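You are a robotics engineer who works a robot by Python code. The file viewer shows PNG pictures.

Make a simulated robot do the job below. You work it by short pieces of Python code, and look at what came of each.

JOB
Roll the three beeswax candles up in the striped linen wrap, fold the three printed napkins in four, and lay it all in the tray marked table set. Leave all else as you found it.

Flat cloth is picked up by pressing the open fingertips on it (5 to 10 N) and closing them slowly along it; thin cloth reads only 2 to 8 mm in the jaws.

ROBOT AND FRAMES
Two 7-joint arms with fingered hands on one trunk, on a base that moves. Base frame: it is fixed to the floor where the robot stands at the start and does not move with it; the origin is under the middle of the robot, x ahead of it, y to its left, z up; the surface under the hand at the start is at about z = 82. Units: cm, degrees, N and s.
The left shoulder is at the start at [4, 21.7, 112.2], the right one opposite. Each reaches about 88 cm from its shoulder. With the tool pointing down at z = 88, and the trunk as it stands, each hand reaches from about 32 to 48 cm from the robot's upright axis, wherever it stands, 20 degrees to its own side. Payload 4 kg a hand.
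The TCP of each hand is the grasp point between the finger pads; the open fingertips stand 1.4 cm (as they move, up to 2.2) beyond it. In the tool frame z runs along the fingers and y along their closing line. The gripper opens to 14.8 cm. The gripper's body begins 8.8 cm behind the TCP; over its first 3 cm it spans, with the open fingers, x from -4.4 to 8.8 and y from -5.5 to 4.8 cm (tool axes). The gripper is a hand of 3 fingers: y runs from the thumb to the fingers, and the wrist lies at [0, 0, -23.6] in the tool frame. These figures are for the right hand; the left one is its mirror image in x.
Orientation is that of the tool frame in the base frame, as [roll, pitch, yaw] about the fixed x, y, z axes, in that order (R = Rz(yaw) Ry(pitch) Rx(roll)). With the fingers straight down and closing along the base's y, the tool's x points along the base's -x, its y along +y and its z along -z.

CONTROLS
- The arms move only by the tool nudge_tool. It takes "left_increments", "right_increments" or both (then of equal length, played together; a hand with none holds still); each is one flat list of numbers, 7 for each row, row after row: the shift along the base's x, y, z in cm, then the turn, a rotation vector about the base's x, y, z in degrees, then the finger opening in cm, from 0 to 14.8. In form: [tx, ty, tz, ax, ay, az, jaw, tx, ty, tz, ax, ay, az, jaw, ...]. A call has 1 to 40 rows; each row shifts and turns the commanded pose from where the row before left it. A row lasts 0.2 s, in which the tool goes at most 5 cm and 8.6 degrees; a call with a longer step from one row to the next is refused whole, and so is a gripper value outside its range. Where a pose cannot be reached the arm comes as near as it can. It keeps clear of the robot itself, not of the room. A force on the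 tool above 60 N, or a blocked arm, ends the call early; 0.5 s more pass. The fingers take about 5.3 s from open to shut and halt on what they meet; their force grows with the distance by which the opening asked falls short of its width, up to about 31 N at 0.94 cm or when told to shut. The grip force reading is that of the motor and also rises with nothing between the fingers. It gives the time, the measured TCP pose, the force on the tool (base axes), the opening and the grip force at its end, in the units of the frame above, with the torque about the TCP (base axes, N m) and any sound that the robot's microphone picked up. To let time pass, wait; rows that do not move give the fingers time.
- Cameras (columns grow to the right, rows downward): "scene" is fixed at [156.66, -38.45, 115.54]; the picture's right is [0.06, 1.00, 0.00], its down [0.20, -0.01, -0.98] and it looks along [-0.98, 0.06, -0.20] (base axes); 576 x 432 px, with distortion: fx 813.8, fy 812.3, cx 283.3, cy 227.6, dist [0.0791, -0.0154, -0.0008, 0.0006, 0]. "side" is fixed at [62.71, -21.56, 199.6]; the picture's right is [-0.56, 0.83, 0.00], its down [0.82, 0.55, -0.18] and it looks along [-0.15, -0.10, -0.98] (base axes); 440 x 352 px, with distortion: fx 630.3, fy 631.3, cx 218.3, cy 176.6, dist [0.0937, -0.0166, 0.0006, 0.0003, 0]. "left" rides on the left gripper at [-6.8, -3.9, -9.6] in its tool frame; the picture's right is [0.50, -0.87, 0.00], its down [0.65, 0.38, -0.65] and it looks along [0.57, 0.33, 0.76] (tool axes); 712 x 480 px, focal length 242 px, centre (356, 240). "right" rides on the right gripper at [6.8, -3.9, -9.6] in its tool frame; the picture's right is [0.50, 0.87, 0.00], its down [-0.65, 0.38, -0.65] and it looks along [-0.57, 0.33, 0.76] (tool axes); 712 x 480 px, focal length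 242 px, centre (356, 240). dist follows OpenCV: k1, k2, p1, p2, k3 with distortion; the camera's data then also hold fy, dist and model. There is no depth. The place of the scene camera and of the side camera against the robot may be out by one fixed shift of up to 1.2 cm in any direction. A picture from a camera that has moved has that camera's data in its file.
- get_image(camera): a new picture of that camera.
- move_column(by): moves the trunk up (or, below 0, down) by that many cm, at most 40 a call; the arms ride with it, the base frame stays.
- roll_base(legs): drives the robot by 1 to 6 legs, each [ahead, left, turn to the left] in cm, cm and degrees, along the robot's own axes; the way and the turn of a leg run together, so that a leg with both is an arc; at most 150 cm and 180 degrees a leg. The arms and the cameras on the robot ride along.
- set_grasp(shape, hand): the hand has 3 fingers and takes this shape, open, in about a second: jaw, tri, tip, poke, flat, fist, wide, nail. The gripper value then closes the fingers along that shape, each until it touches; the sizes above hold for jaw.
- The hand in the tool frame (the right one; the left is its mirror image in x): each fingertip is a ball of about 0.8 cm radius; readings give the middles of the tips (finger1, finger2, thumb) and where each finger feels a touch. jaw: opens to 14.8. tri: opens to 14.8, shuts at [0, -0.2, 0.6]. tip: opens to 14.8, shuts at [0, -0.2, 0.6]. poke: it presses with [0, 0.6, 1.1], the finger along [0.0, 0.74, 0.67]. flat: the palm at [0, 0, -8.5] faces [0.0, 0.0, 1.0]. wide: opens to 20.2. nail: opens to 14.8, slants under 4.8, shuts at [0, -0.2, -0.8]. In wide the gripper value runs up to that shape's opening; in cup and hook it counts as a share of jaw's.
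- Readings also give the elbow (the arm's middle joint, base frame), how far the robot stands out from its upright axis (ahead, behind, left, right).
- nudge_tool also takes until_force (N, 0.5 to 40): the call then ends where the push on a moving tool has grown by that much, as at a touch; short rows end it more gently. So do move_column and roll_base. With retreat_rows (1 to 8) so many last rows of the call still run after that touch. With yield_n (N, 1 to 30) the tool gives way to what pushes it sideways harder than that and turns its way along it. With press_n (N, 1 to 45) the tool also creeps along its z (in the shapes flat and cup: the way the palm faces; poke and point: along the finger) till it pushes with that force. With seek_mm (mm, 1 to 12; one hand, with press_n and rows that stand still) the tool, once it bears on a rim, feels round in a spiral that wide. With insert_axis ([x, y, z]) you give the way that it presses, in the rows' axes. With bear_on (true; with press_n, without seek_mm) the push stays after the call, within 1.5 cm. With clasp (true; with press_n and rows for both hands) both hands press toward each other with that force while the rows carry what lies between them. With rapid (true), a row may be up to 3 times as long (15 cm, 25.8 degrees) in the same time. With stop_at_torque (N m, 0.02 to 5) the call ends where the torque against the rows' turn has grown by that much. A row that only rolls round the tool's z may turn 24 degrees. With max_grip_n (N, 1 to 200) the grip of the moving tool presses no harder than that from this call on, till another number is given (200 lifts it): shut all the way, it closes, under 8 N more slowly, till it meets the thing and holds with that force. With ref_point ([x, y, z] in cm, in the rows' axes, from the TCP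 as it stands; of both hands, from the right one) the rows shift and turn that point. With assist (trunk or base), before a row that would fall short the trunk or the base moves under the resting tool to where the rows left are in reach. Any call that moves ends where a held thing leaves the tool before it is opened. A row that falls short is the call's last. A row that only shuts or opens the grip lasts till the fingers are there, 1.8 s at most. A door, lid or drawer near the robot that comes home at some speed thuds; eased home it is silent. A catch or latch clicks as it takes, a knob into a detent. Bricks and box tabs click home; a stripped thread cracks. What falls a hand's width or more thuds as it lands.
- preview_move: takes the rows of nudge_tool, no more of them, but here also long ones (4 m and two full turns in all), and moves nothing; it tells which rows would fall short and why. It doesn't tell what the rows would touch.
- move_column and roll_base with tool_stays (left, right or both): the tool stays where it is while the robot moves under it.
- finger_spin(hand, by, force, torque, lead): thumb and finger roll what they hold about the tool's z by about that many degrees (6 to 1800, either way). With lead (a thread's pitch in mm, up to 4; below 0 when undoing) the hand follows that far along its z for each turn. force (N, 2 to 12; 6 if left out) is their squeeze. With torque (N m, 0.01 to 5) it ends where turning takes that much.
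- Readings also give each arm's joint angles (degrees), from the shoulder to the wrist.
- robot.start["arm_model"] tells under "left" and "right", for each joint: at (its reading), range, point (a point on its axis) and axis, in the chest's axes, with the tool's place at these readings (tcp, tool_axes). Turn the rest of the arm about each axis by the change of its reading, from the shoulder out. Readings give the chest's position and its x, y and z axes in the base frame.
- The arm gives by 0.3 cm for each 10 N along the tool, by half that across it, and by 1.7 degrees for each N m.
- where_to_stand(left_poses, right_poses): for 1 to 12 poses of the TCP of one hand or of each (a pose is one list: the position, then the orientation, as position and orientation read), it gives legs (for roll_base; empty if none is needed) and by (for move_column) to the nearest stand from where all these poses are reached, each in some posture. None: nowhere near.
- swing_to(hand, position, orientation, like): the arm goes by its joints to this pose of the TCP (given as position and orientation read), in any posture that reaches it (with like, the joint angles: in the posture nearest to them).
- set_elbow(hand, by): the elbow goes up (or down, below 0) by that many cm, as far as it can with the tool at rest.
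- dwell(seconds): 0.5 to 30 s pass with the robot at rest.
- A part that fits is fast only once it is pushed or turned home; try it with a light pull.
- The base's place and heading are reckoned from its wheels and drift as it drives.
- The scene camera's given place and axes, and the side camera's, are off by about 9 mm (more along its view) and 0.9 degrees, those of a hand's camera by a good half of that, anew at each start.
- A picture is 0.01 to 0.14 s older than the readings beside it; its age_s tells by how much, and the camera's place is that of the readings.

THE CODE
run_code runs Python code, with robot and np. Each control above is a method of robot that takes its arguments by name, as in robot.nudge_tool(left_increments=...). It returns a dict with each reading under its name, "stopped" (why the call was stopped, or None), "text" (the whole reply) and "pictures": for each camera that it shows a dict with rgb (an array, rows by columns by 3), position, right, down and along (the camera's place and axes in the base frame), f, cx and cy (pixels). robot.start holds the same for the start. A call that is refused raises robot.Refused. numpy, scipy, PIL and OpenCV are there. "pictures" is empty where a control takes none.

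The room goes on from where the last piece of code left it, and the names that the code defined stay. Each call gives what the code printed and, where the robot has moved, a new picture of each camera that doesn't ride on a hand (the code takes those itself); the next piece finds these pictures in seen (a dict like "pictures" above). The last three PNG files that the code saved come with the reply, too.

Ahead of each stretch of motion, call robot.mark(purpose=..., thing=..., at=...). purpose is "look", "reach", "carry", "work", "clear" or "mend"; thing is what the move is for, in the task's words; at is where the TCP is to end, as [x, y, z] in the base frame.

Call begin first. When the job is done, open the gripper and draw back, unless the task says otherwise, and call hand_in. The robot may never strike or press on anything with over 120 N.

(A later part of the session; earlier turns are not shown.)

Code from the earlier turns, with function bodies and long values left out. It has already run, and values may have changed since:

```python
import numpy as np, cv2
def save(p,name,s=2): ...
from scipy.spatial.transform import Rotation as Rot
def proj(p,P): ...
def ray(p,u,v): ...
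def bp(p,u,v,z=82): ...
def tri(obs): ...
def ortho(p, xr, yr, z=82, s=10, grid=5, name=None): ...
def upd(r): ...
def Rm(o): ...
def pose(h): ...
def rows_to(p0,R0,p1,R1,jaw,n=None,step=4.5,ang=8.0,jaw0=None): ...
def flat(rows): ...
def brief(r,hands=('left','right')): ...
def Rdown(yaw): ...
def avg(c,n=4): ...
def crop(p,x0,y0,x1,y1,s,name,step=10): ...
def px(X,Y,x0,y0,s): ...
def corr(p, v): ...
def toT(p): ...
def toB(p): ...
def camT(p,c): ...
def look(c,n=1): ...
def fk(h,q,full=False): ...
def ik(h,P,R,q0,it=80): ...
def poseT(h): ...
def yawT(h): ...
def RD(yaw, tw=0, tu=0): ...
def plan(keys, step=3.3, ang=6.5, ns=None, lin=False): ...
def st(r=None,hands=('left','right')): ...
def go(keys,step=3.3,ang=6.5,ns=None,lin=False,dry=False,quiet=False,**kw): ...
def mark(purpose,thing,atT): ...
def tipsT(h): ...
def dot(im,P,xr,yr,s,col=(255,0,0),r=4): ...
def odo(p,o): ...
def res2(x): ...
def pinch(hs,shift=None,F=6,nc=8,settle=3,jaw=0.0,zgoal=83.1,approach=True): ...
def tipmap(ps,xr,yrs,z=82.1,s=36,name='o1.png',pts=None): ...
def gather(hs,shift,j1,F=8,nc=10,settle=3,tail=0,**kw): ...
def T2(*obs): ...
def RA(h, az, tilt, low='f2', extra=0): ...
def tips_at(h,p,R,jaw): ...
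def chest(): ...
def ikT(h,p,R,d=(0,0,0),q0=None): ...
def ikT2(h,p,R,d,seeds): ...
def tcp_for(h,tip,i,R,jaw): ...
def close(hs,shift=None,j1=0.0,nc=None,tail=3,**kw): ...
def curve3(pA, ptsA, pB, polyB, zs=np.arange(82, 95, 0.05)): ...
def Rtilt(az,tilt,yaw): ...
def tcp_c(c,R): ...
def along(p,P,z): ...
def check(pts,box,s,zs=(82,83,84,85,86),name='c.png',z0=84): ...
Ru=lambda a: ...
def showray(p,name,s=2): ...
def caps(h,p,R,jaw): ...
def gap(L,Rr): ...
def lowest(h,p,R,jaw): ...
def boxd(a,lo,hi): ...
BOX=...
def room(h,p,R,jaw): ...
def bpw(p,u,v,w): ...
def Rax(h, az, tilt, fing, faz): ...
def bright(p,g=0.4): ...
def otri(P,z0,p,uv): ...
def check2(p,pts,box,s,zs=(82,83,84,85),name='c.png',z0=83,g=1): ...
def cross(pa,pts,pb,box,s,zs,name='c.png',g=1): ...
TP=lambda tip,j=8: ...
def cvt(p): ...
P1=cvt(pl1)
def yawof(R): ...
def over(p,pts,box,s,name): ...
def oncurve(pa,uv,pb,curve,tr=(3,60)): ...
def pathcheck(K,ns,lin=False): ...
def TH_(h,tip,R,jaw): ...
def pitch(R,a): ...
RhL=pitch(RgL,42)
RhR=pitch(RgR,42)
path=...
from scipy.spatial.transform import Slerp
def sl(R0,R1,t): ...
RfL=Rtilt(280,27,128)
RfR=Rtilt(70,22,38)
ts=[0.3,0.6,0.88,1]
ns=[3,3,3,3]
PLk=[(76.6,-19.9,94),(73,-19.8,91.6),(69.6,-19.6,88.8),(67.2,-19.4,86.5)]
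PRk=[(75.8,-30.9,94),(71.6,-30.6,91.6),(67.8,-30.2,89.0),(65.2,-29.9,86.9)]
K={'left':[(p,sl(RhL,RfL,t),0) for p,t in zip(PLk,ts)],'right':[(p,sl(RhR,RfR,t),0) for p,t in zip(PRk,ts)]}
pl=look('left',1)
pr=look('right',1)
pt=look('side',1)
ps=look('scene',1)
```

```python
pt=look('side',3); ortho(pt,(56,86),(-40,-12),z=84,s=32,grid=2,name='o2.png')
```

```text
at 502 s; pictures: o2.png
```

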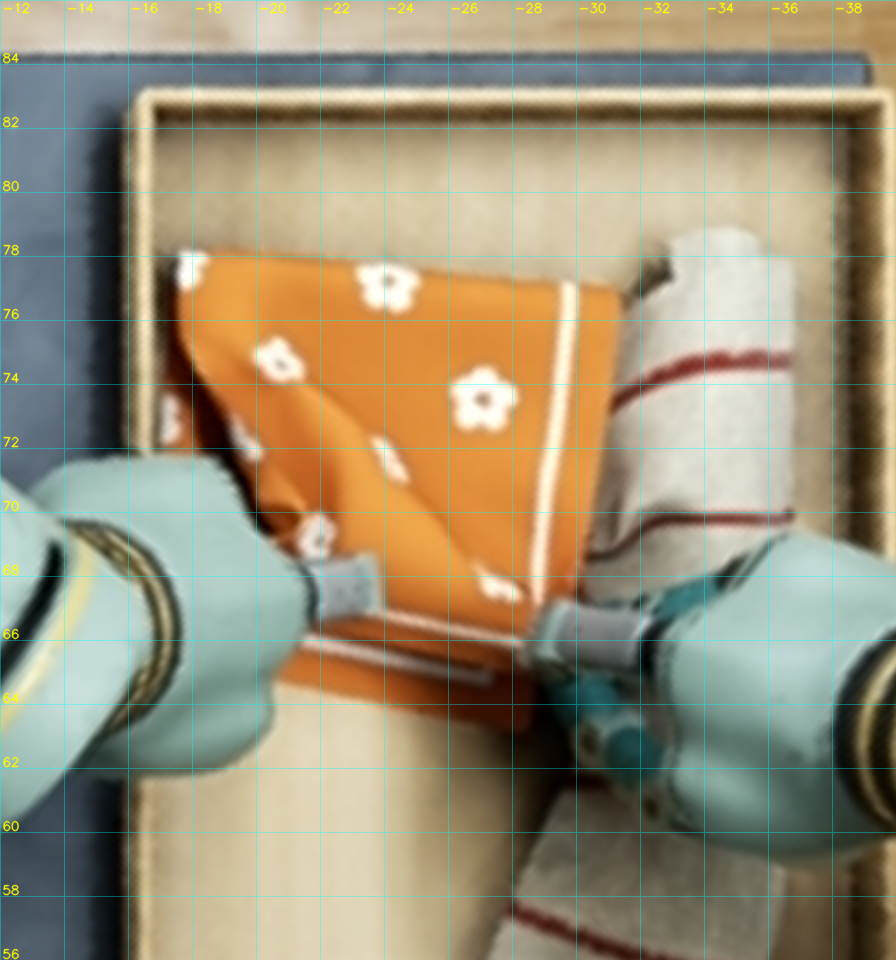

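```python
K={'left':[((66.3,-19.4,86.4),None,0),((66.1,-19.2,86.7),None,2.0),((64.6,-17.6,88.0),None,2.6),((62.5,-14,92),None,3.2)],
   'right':[((64.5,-29.7,86.9),None,0),((64.3,-29.9,87.2),None,2.0),((62.8,-31.0,88.8),None,2.6),((61,-33,93),None,3.2)]}
ns=[2,4,3,3]
pathcheck(K,ns)
mark('clear','orange printed napkin',[62.5,-14,92])
r=go(K,ns=ns)
pl=look('left',1); pt=look('side',2); ps=look('scene',2)
save(pl,'l.png',2); crop(ps,40,220,290,380,5,'a.png'); ortho(pt,(56,86),(-40,-12),z=83.3,s=32,grid=2,name='o2.png')
```

```text
room {('left', 'trayL'): (0.23, 2), ('right', 'roll'): (-0.68, 2)} gap (1.22, 2)
t 505.4 stopped: None 
  left [ 62.59 -13.88  92.  ] [ 13.7  23.4 131.1] F [ 0.9 -1.3 -0.2] w 3.08 g 0.1 J [76, 23, -70, 106, -127, 96, 89]
  right [ 61.07 -33.2   92.9 ] [ 12.5 -18.4  36.2] F [ 1.8 -0.1 -0.3] w 3.28 g 0.1 J [69, 56, -56, 115, -122, 106, 74]
at 505 s; pictures: scene, side, l.png, a.png, o2.png
```

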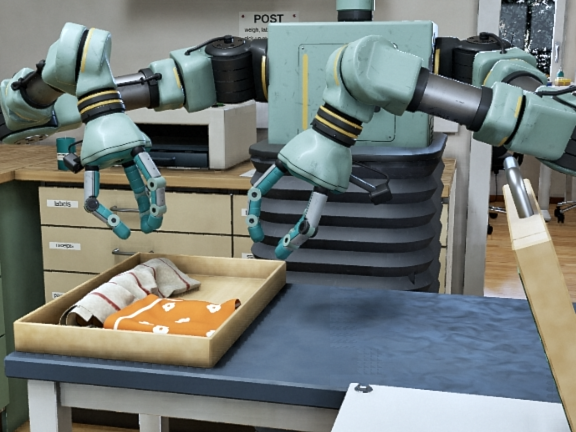

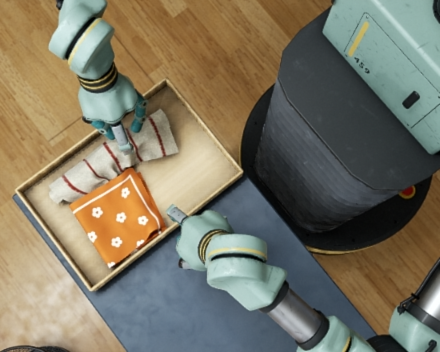

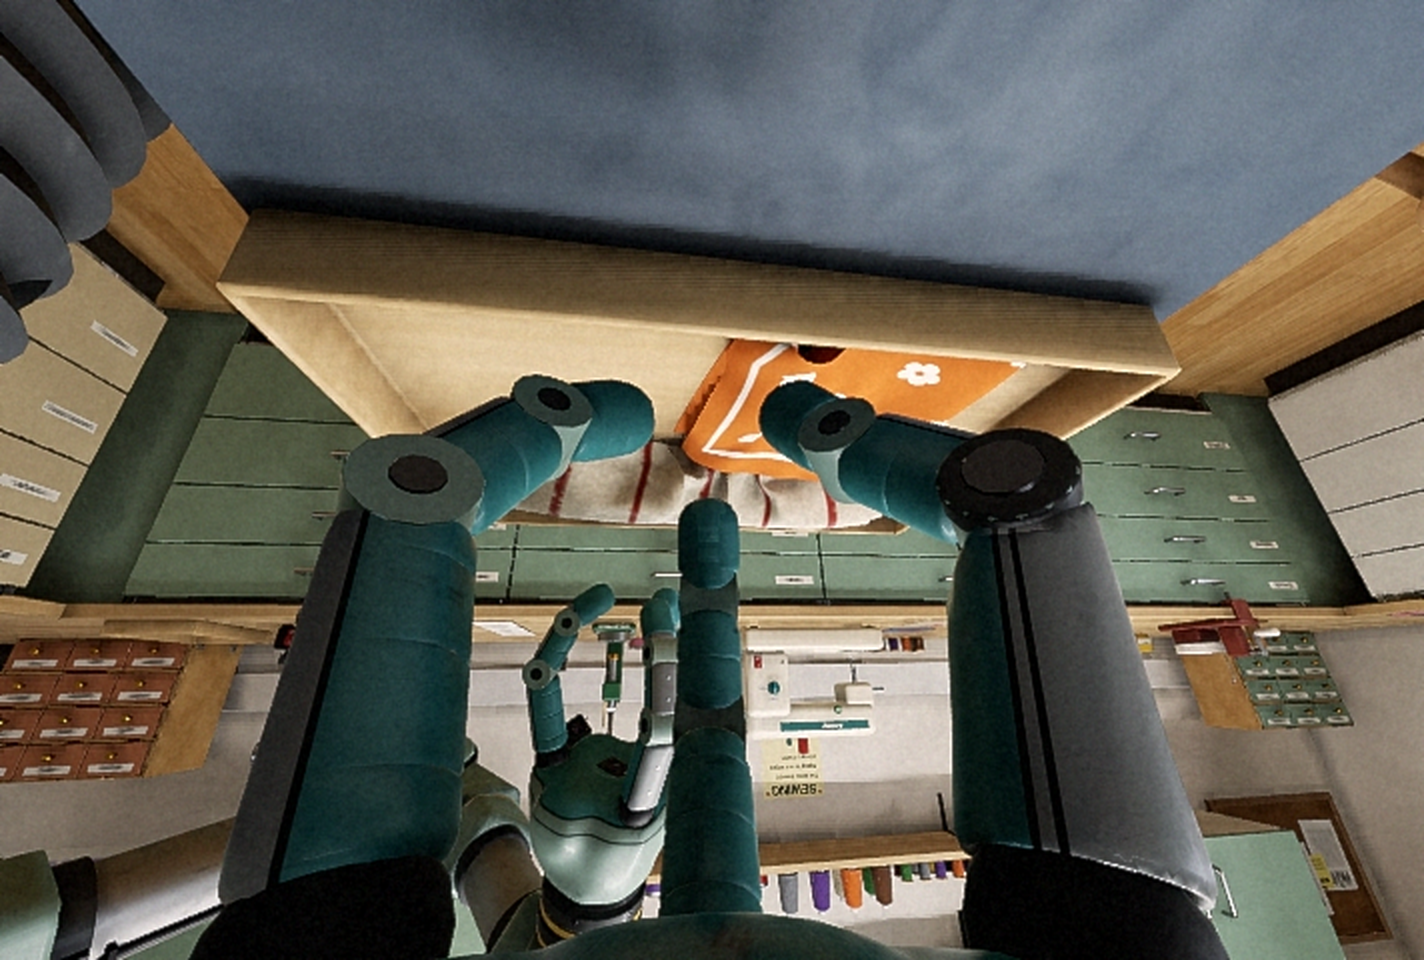

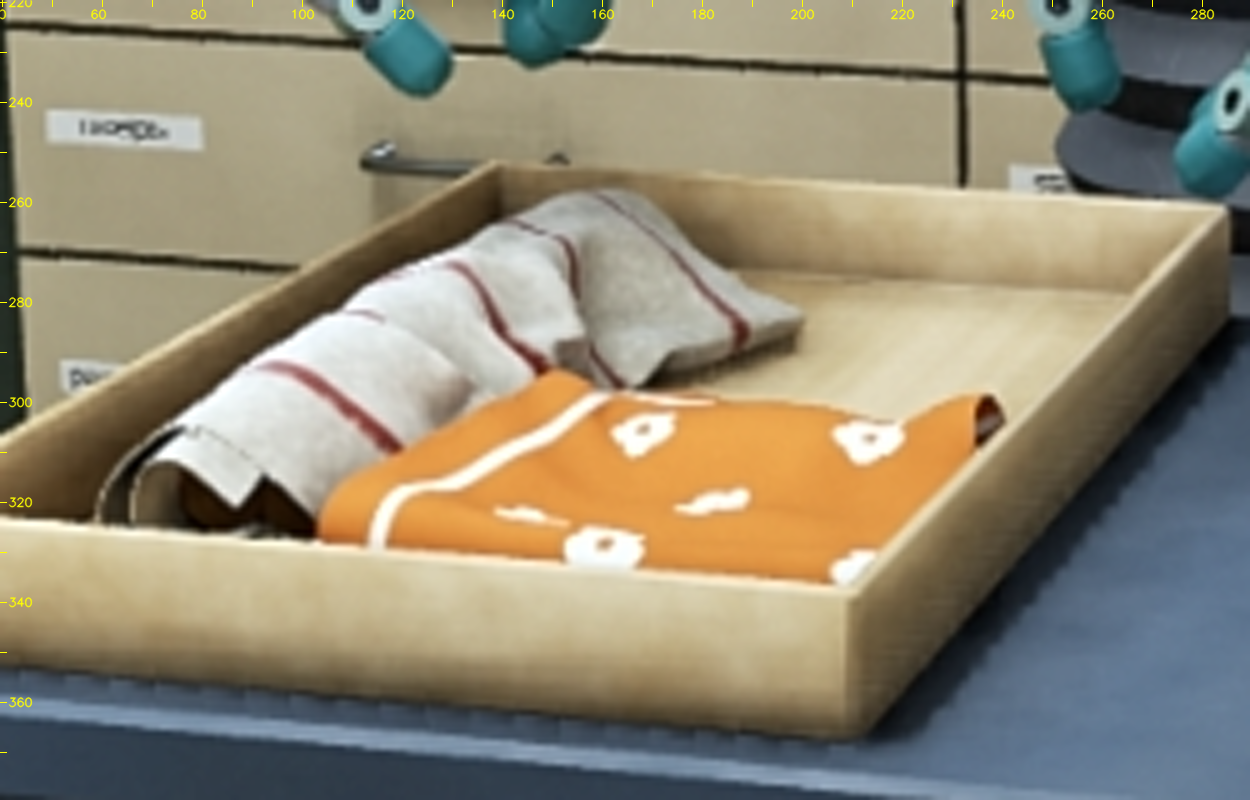

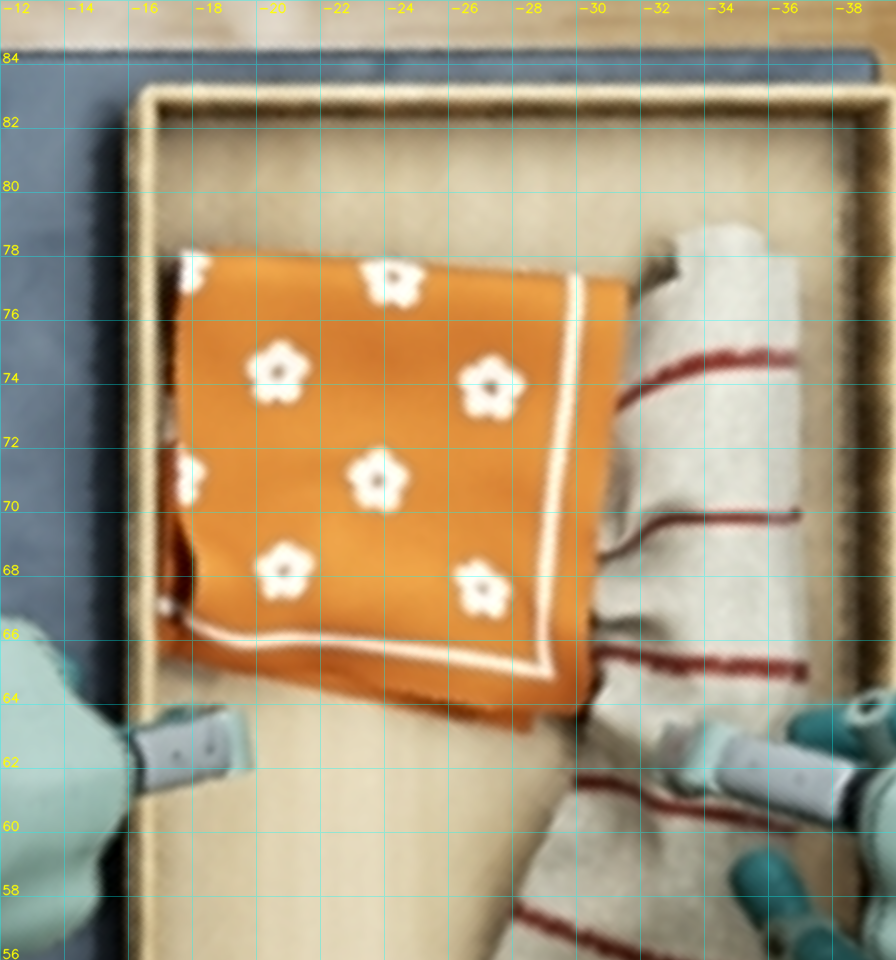

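```python
BOX['nap']=(np.array([63.5,-31.5,82]),np.array([78,-17,84.3]))
mark('reach','green printed napkin',[57,43,97])
r=upd(robot.roll_base(legs=[[-5.3,19.5,0]])); st(r); print(r['robot x, y, heading'],toT(np.array(list(r['robot x, y, heading'][:2])+[0])))
K={'left':[((57,24,97),Rtilt(280,14,152),5),((56,43,98),Rtilt(270,0,175),6)],'right':[((58,-9,95),Rtilt(72,30,25),4),((59,-4,96),Rtilt(75,38,12),5)]}
pathcheck(K,[7,7])
r=go(K,ns=[7,7])
pl=look('left',3); pr=look('right',2); PG0=pl
save(pl,'l.png',2); save(pr,'r.png',2); ortho(pl,(44,88),(26,58),z=83,s=22,grid=2,name='o2.png')
```

```text
t 507.8 stopped: None 
  left [57.29  4.93 91.99] [ 13.7  23.4 131. ] F [ 1.  -1.6 -0.1] w 3.08 g 0.1 J [76, 23, -70, 106, -127, 96, 89]
  right [ 55.74 -14.35  92.89] [ 12.6 -18.4  36.1] F [ 1.8 -0.2 -0.2] w 3.28 g 0.0 J [69, 56, -56, 115, -122, 106, 74]
[11.3, 4.59, -17.6] [9.42 7.74 0.  ]
room {} gap (11.35, 0)
t 512.0 stopped: None 
  left [56.05 43.14 97.97] [ -0.   -0.1 174.9] F [ 1.  -0.7  1. ] w 5.8 g 0.0 J [97, 60, -83, 103, -129, 128, 83]
  right [58.98 -3.93 96.01] [ 34.7 -16.3   7.2] F [2.1 0.7 0.4] w 5.02 g 0.1 J [62, 43, -45, 112, -122, 100, 107]
at 512 s; pictures: scene, side, l.png, r.png, o2.png
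```

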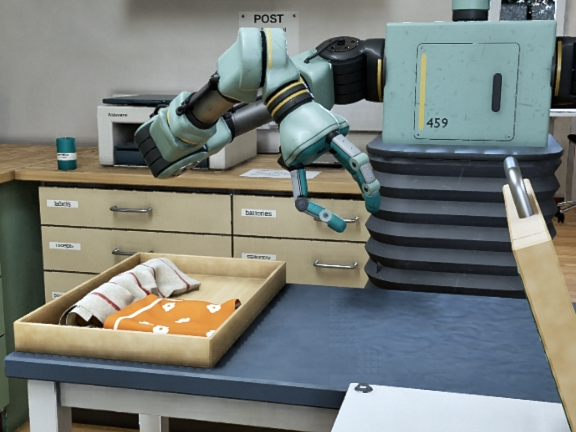

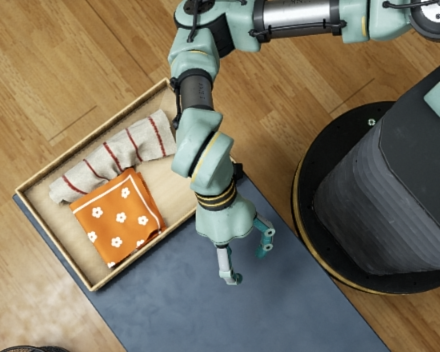

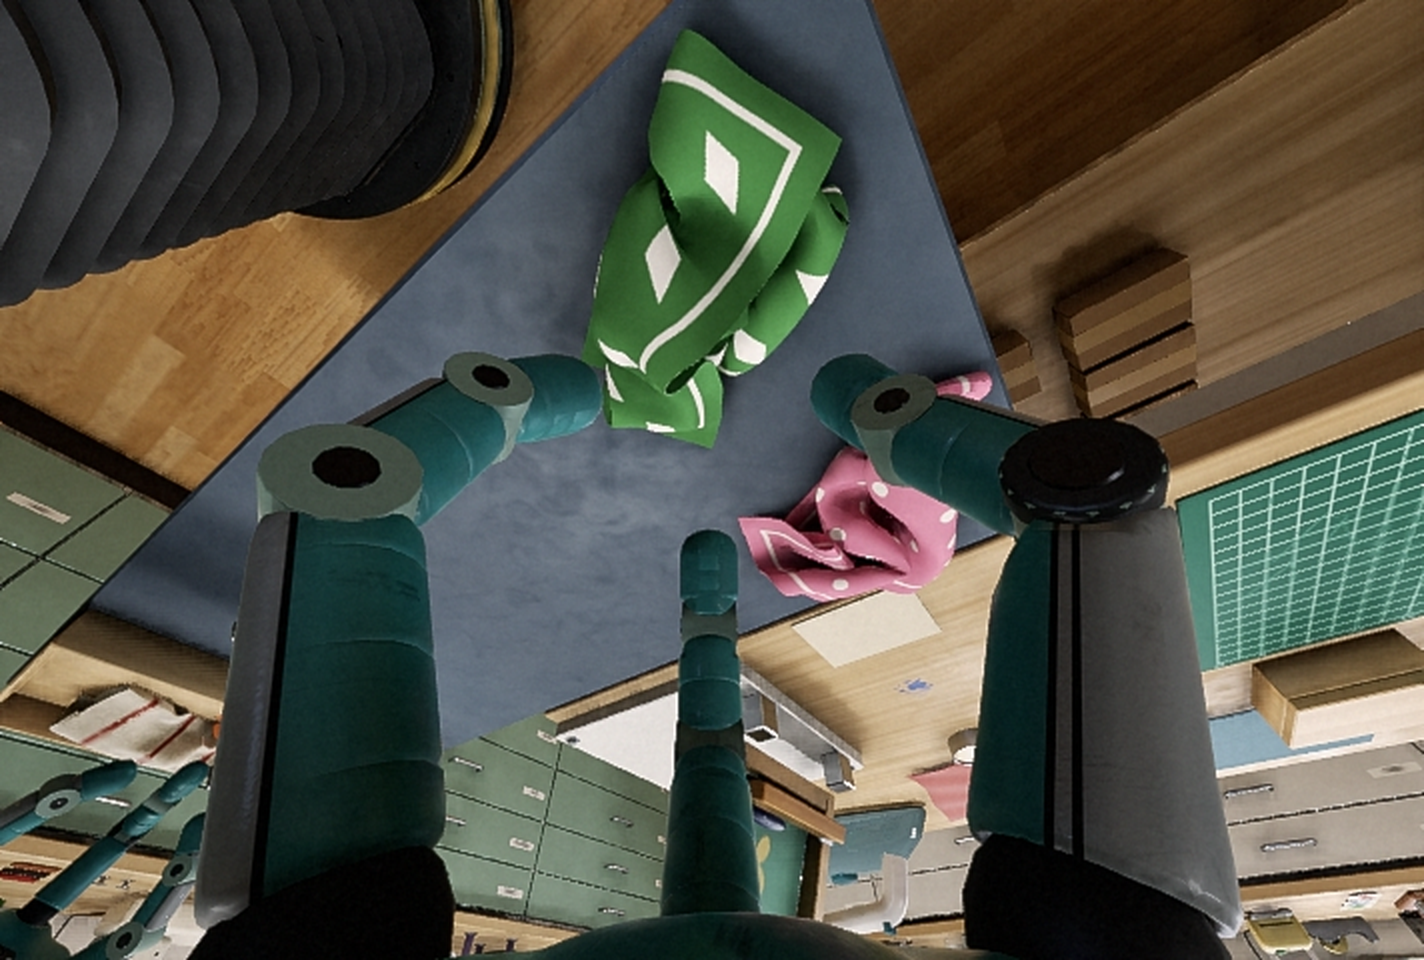

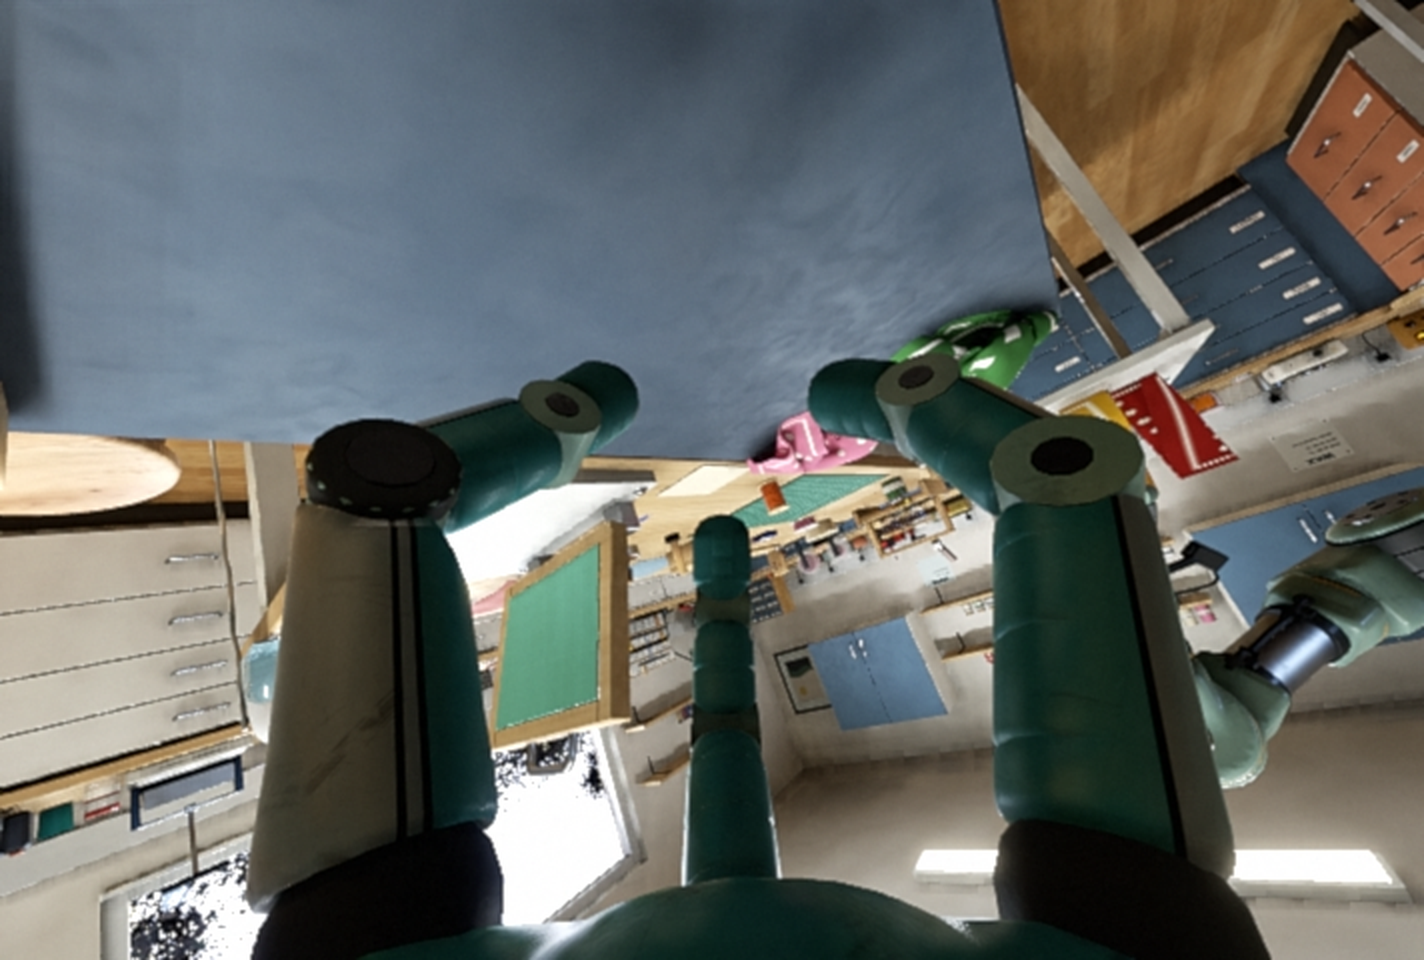

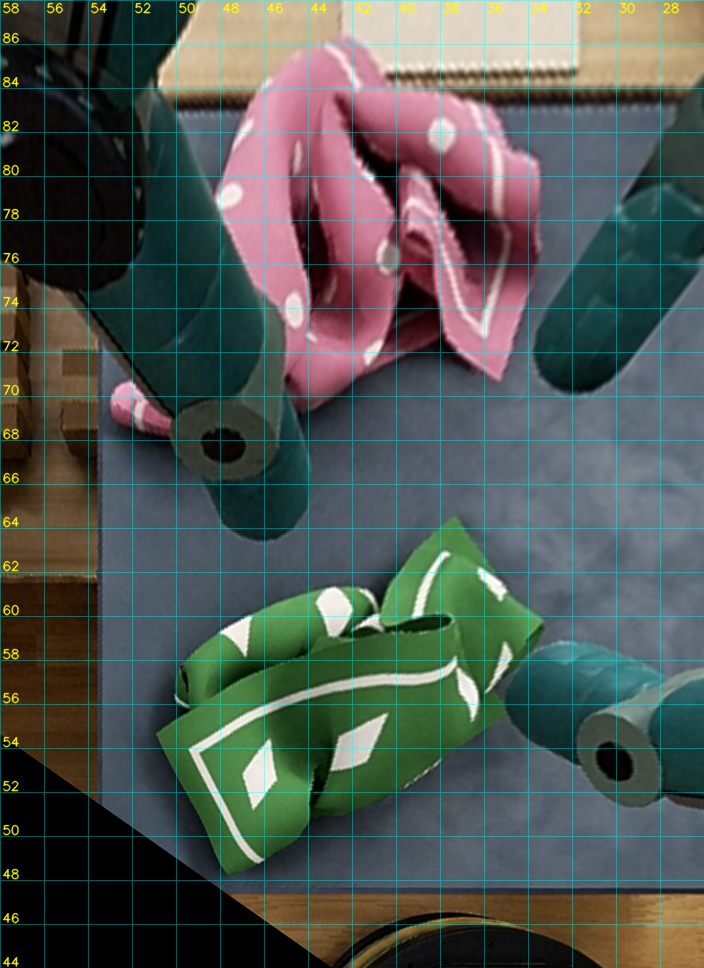

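```python
crop(PG0,280,5,440,230,5,'l.png'); crop(P1,210,115,330,225,9,'c.png')
pr=look('right',4); PGR=pr; crop(pr,440,140,545,205,12,'r.png')
```

```text
at 512 s; pictures: l.png, c.png, r.png
```

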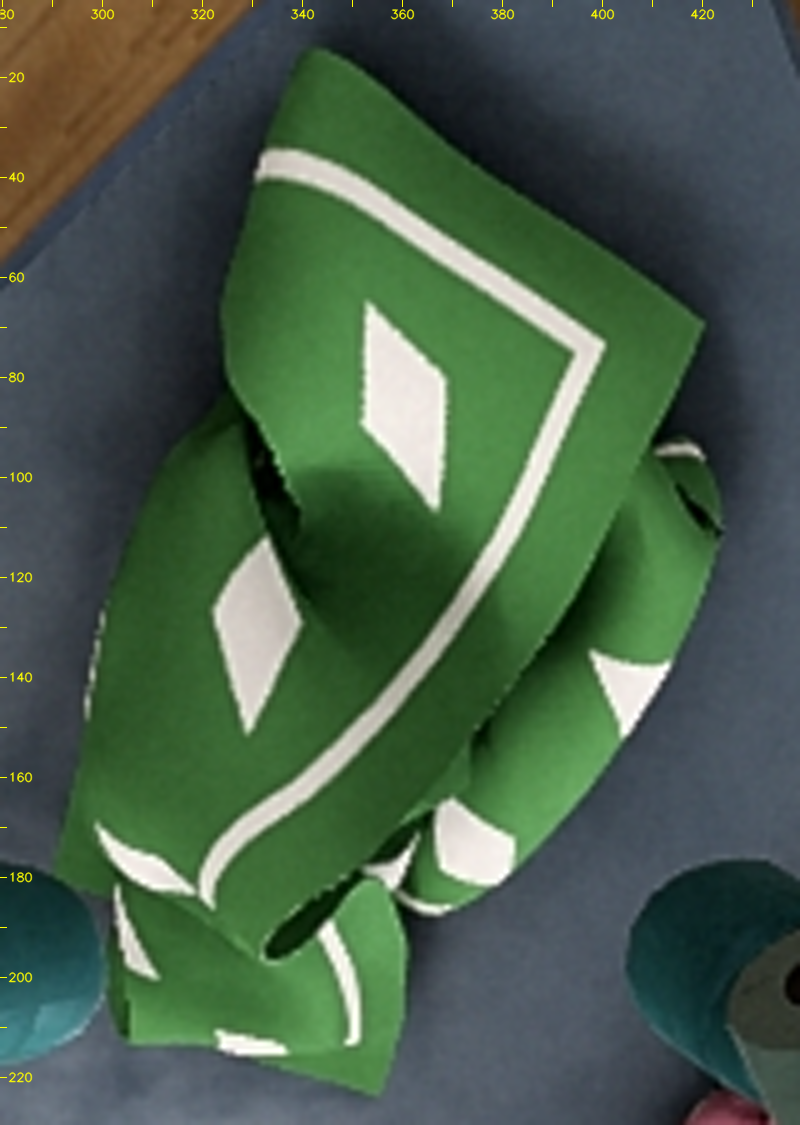

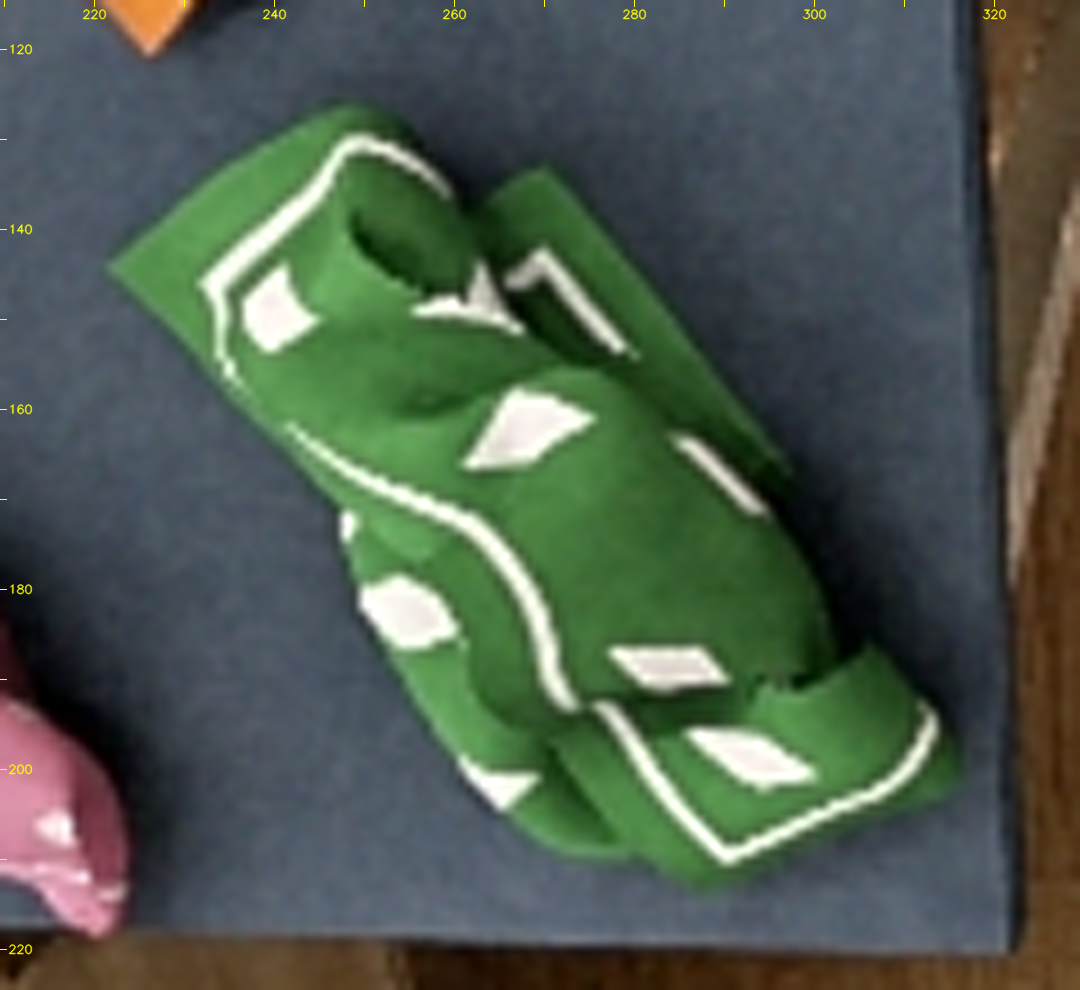

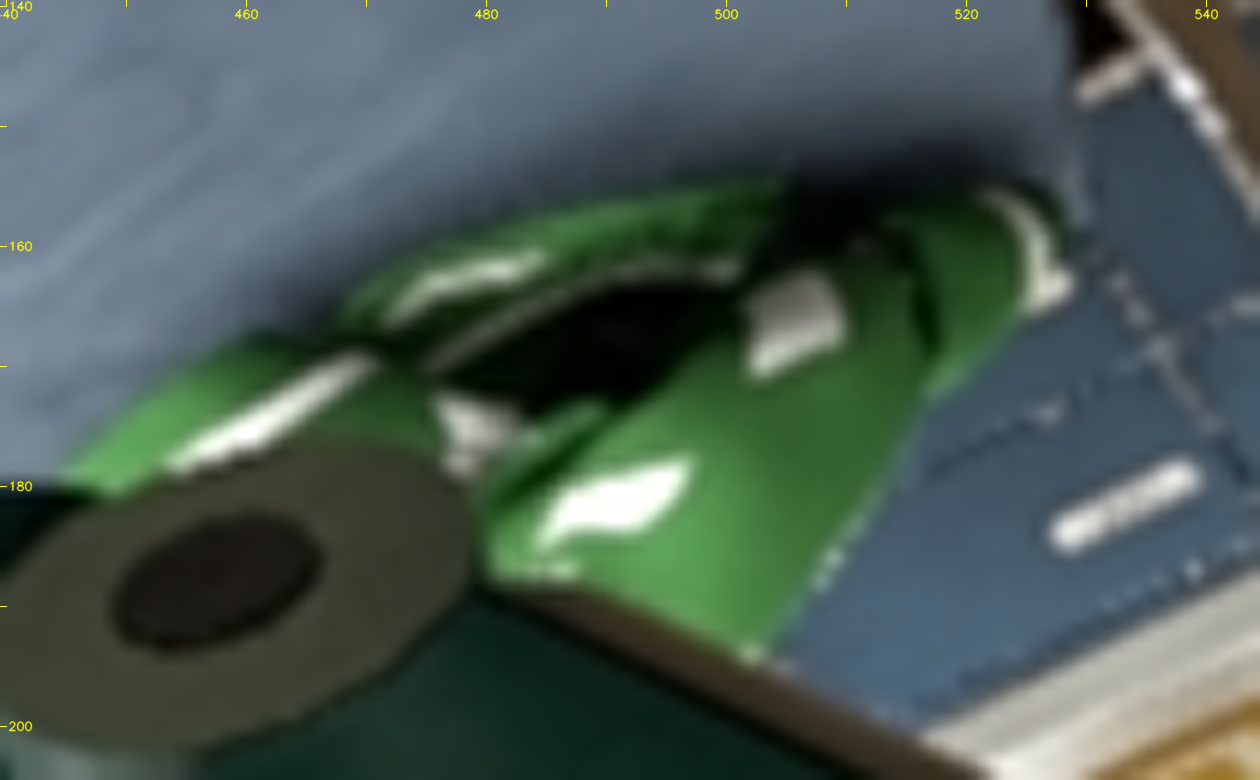

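```python
pts={'corner':((420.5,69.5),(288.5,213.3)),'wl corner':((400.5,74),(290.3,210.3)),'near tip':((343,14),(316.3,201.5)),'wl near':((331,38),(313,194.5)),
 'dia a':((353,65),(300.3,200.5)),'dia b':((367,106.5),(285.8,196)),'dia c':((368.5,80),(294.5,201.8)),
 'dia2 a':((333,112),(290.5,190)),'dia2 b':((329.3,151),(277,187)),'far corner':((355.5,223.5),(221.5,144.3)),'low corner':((290,181),(270,133)),'dia3':((398,135),(269.5,200.7))}
for k,(a,b) in pts.items():
    X,e=tri([(PG0,*a),(P1,*b)]); print(k,X.round(1),e)
```

```text
corner [54.5 50.6 85. ] [0.24, 0.24]
wl corner [53.7 49.2 86. ] [0.25, 0.25]
near tip [48.6 47.7 84.8] [0.16, 0.16]
wl near [49.1 46.2 84.6] [0.2, 0.2]
dia a [51.3 46.6 86.3] [0.3, 0.3]
dia b [54.2 46.  85.8] [0.29, 0.29]
dia c [52.6 47.1 86.1] [0.21, 0.21]
dia2 a [52.7 43.8 87.2] [0.26, 0.26]
dia2 b [54.4 42.2 89. ] [0.3, 0.3]
far corner [65.1 37.2 82.8] [0.36, 0.36]
low corner [55.9 34.9 83.2] [0.25, 0.25]
dia3 [57.5 47.  86. ] [0.3, 0.3]
at 512 s; pictures: none, as the robot has not moved
```

```python
Rs=Rtilt(265,48,175)
p1=tcp_for('left',[54.2,55.0,83.8],2,Rs,5); print(p1)
K={'left':[((55,50,94),Rtilt(265,22,175),5.4),(p1,Rs,5)]}
pathcheck(K,[4,5])
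mark('reach','green printed napkin',[53.8,49.5,85])
r=go(K,ns=[4,5])
pl=look('left',3); PG1=pl
save(pl,'l.png',2); crop(pl,220,80,440,260,6,'c.png')
```

```text
[54.05 53.24 86.65]
room {('left', 'slab'): (1.49, 8)} gap (42.1, 0)
t 514.6 stopped: None 
  left [53.99 53.27 86.58] [ 47.9   0.1 175.1] F [ 1.2 -1.5  1. ] w 4.98 g 0.0 J [69, 68, -77, 58, -86, 117, 33]
at 515 s; pictures: scene, side, l.png, c.png
```

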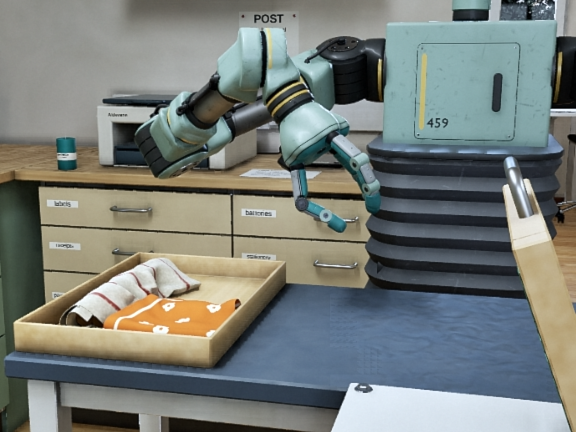

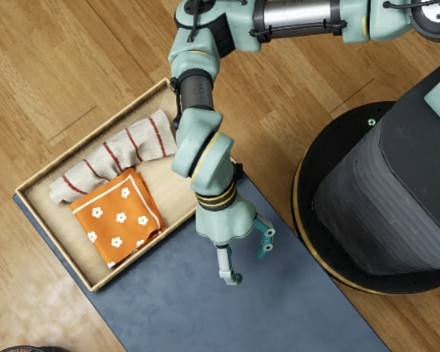

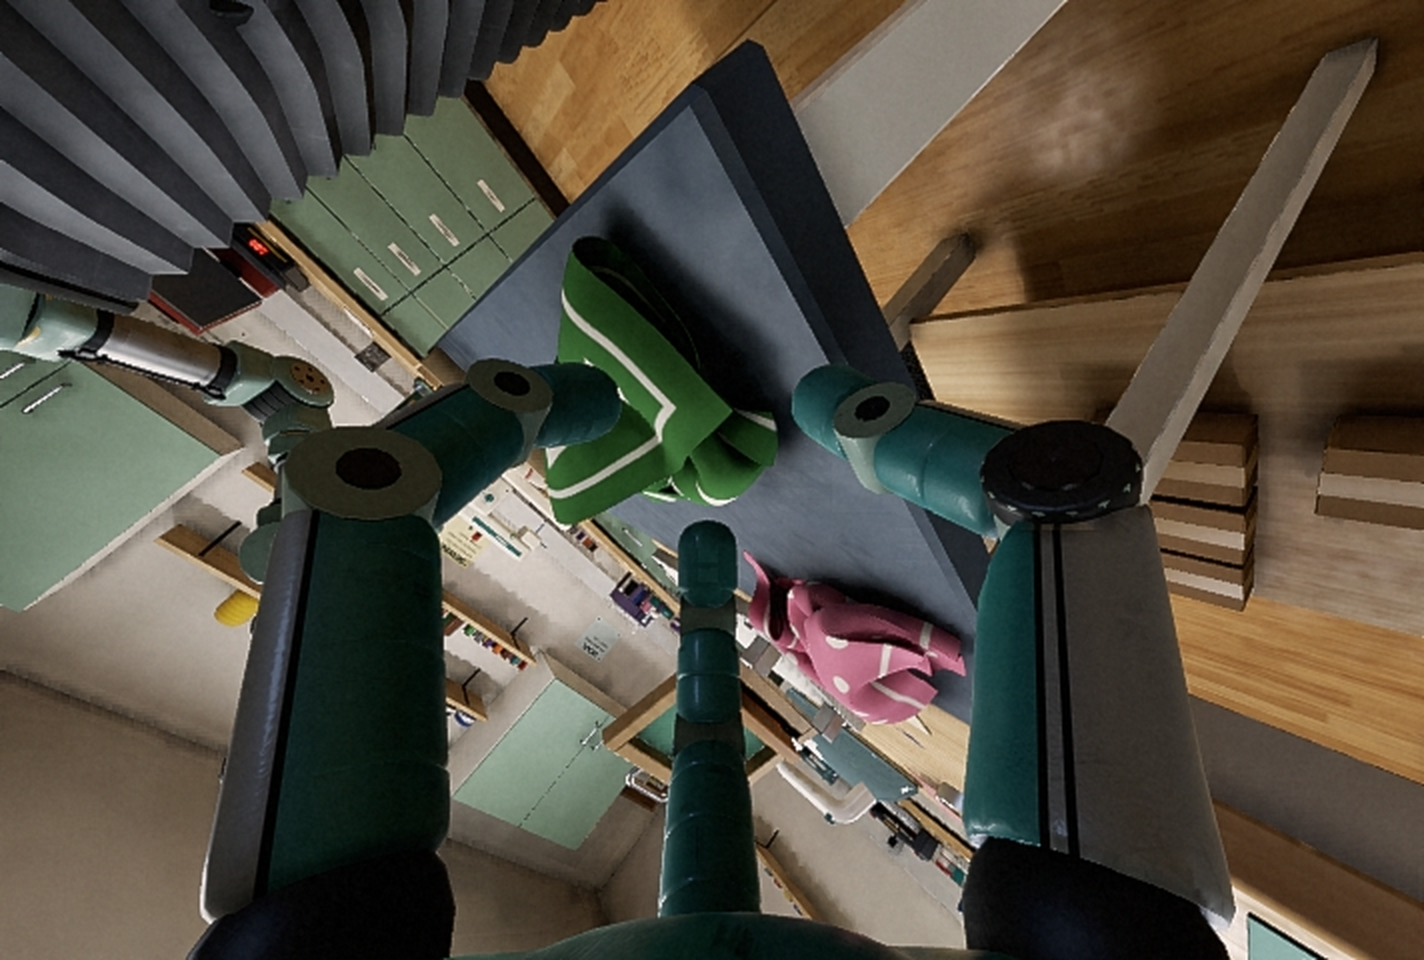

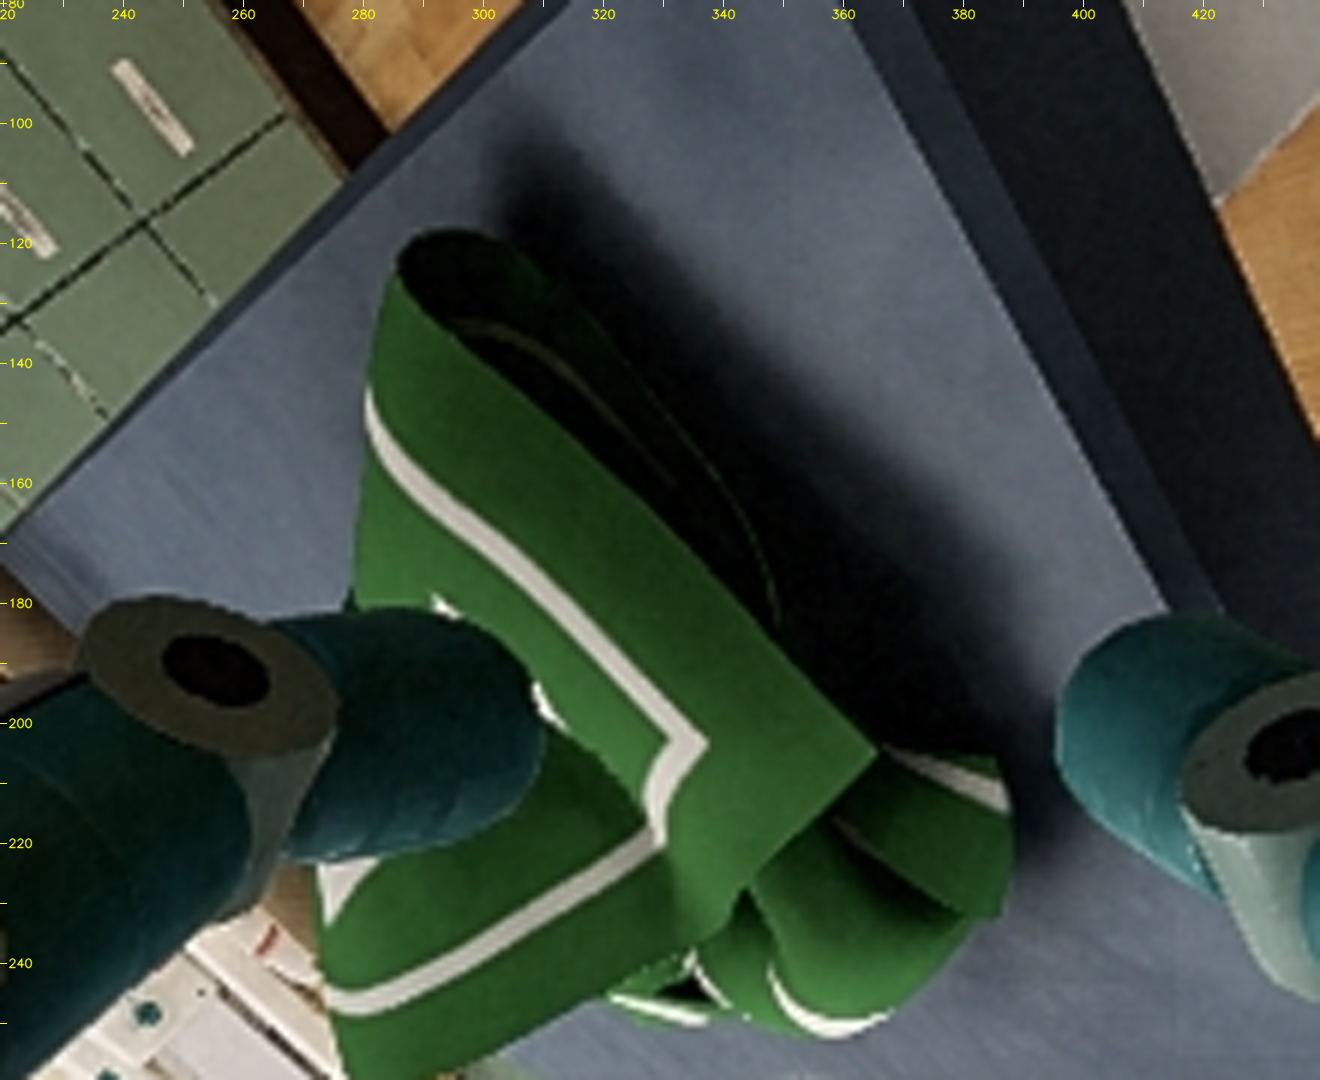

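```python
pts={'corner':((420.5,69.5),(366,204.5)),'wl corner':((400.5,74),(337.5,203.5)),'near tip':((343,14),(286,124)),'lobe wl':((419.5,95),(387,213)),'lobe tip':((423.5,111),(385.5,232))}
for k,(a,b) in pts.items():
    X,e=tri([(PG0,*a),(PG1,*b)]); print(k,X.round(1),e)
q=dict(PG1); q['rgb']=(255*(PG1['rgb']/255.)**0.45).astype(np.uint8)
over(q,[(54.3,49.5,82.2),(54.3,49.5,83.05),(53.3,49.3,82.2),(53.3,49.3,83.05),(54.3,50.6,82.2),(52,48.5,82.2)],(270,100,410,250),8,'c.png')
```

```text
corner [54.6 50.8 83.7] [0.03, 0.03]
wl corner [53.8 49.3 84.6] [0.03, 0.03]
near tip [48.4 47.7 83.5] [0.01, 0.01]
lobe wl [56.6 50.1 82.4] [0.09, 0.09]
lobe tip [57.7 49.8 83.2] [0.11, 0.11]
at 515 s; pictures: c.png
```

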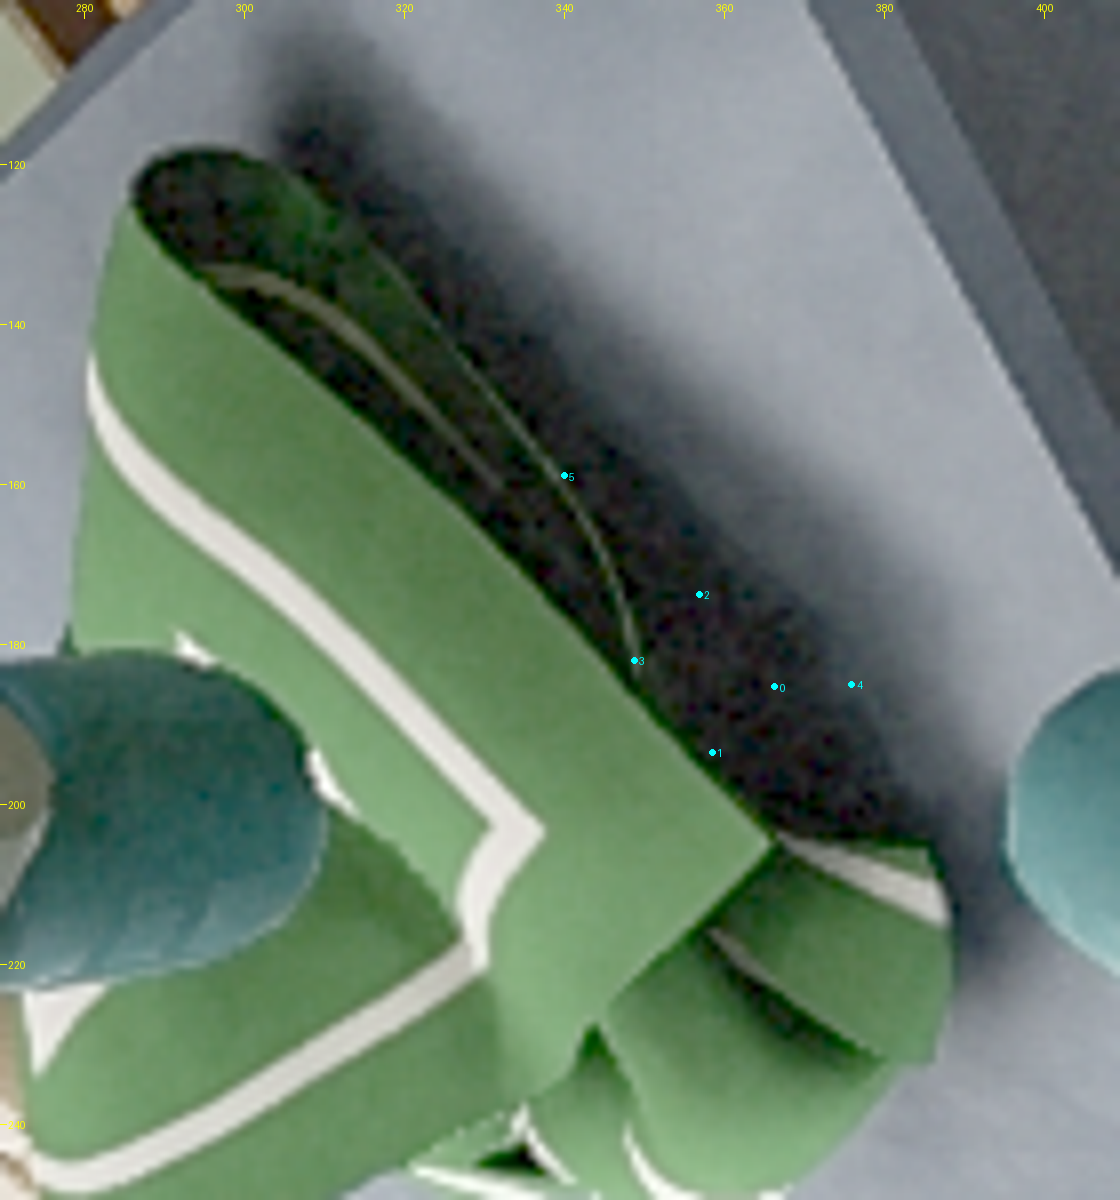

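```python
K={'left':[TH_('left',[53.7,52.3,83.15],Rs,4.6),TH_('left',[53.7,49.95,83.0],Rs,4.4)]}
pathcheck(K,[3,3])
r=go(K,ns=[3,3]); print(tipsT('left').round(2))
pl=look('left',2)
q=dict(pl); q['rgb']=(255*(pl['rgb']/255.)**0.6).astype(np.uint8)
crop(q,230,100,480,300,5,'c.png')
```

```text
room {('left', 'slab'): (0.07, 5), ('left', 'apron'): (2.48, 5)} gap (48.41, 5)
t 516.2 stopped: None 
  left [53.56 48.42 85.67] [ 48.1   0.1 175.1] F [ 1.  -1.3  0.5] w 4.28 g 0.0 J [64, 70, -73, 71, -81, 105, 46]
[[50.87 47.22 86.38]
 [56.07 46.75 86.46]
 [53.69 49.95 83.08]]
at 516 s; pictures: scene, side, c.png
```

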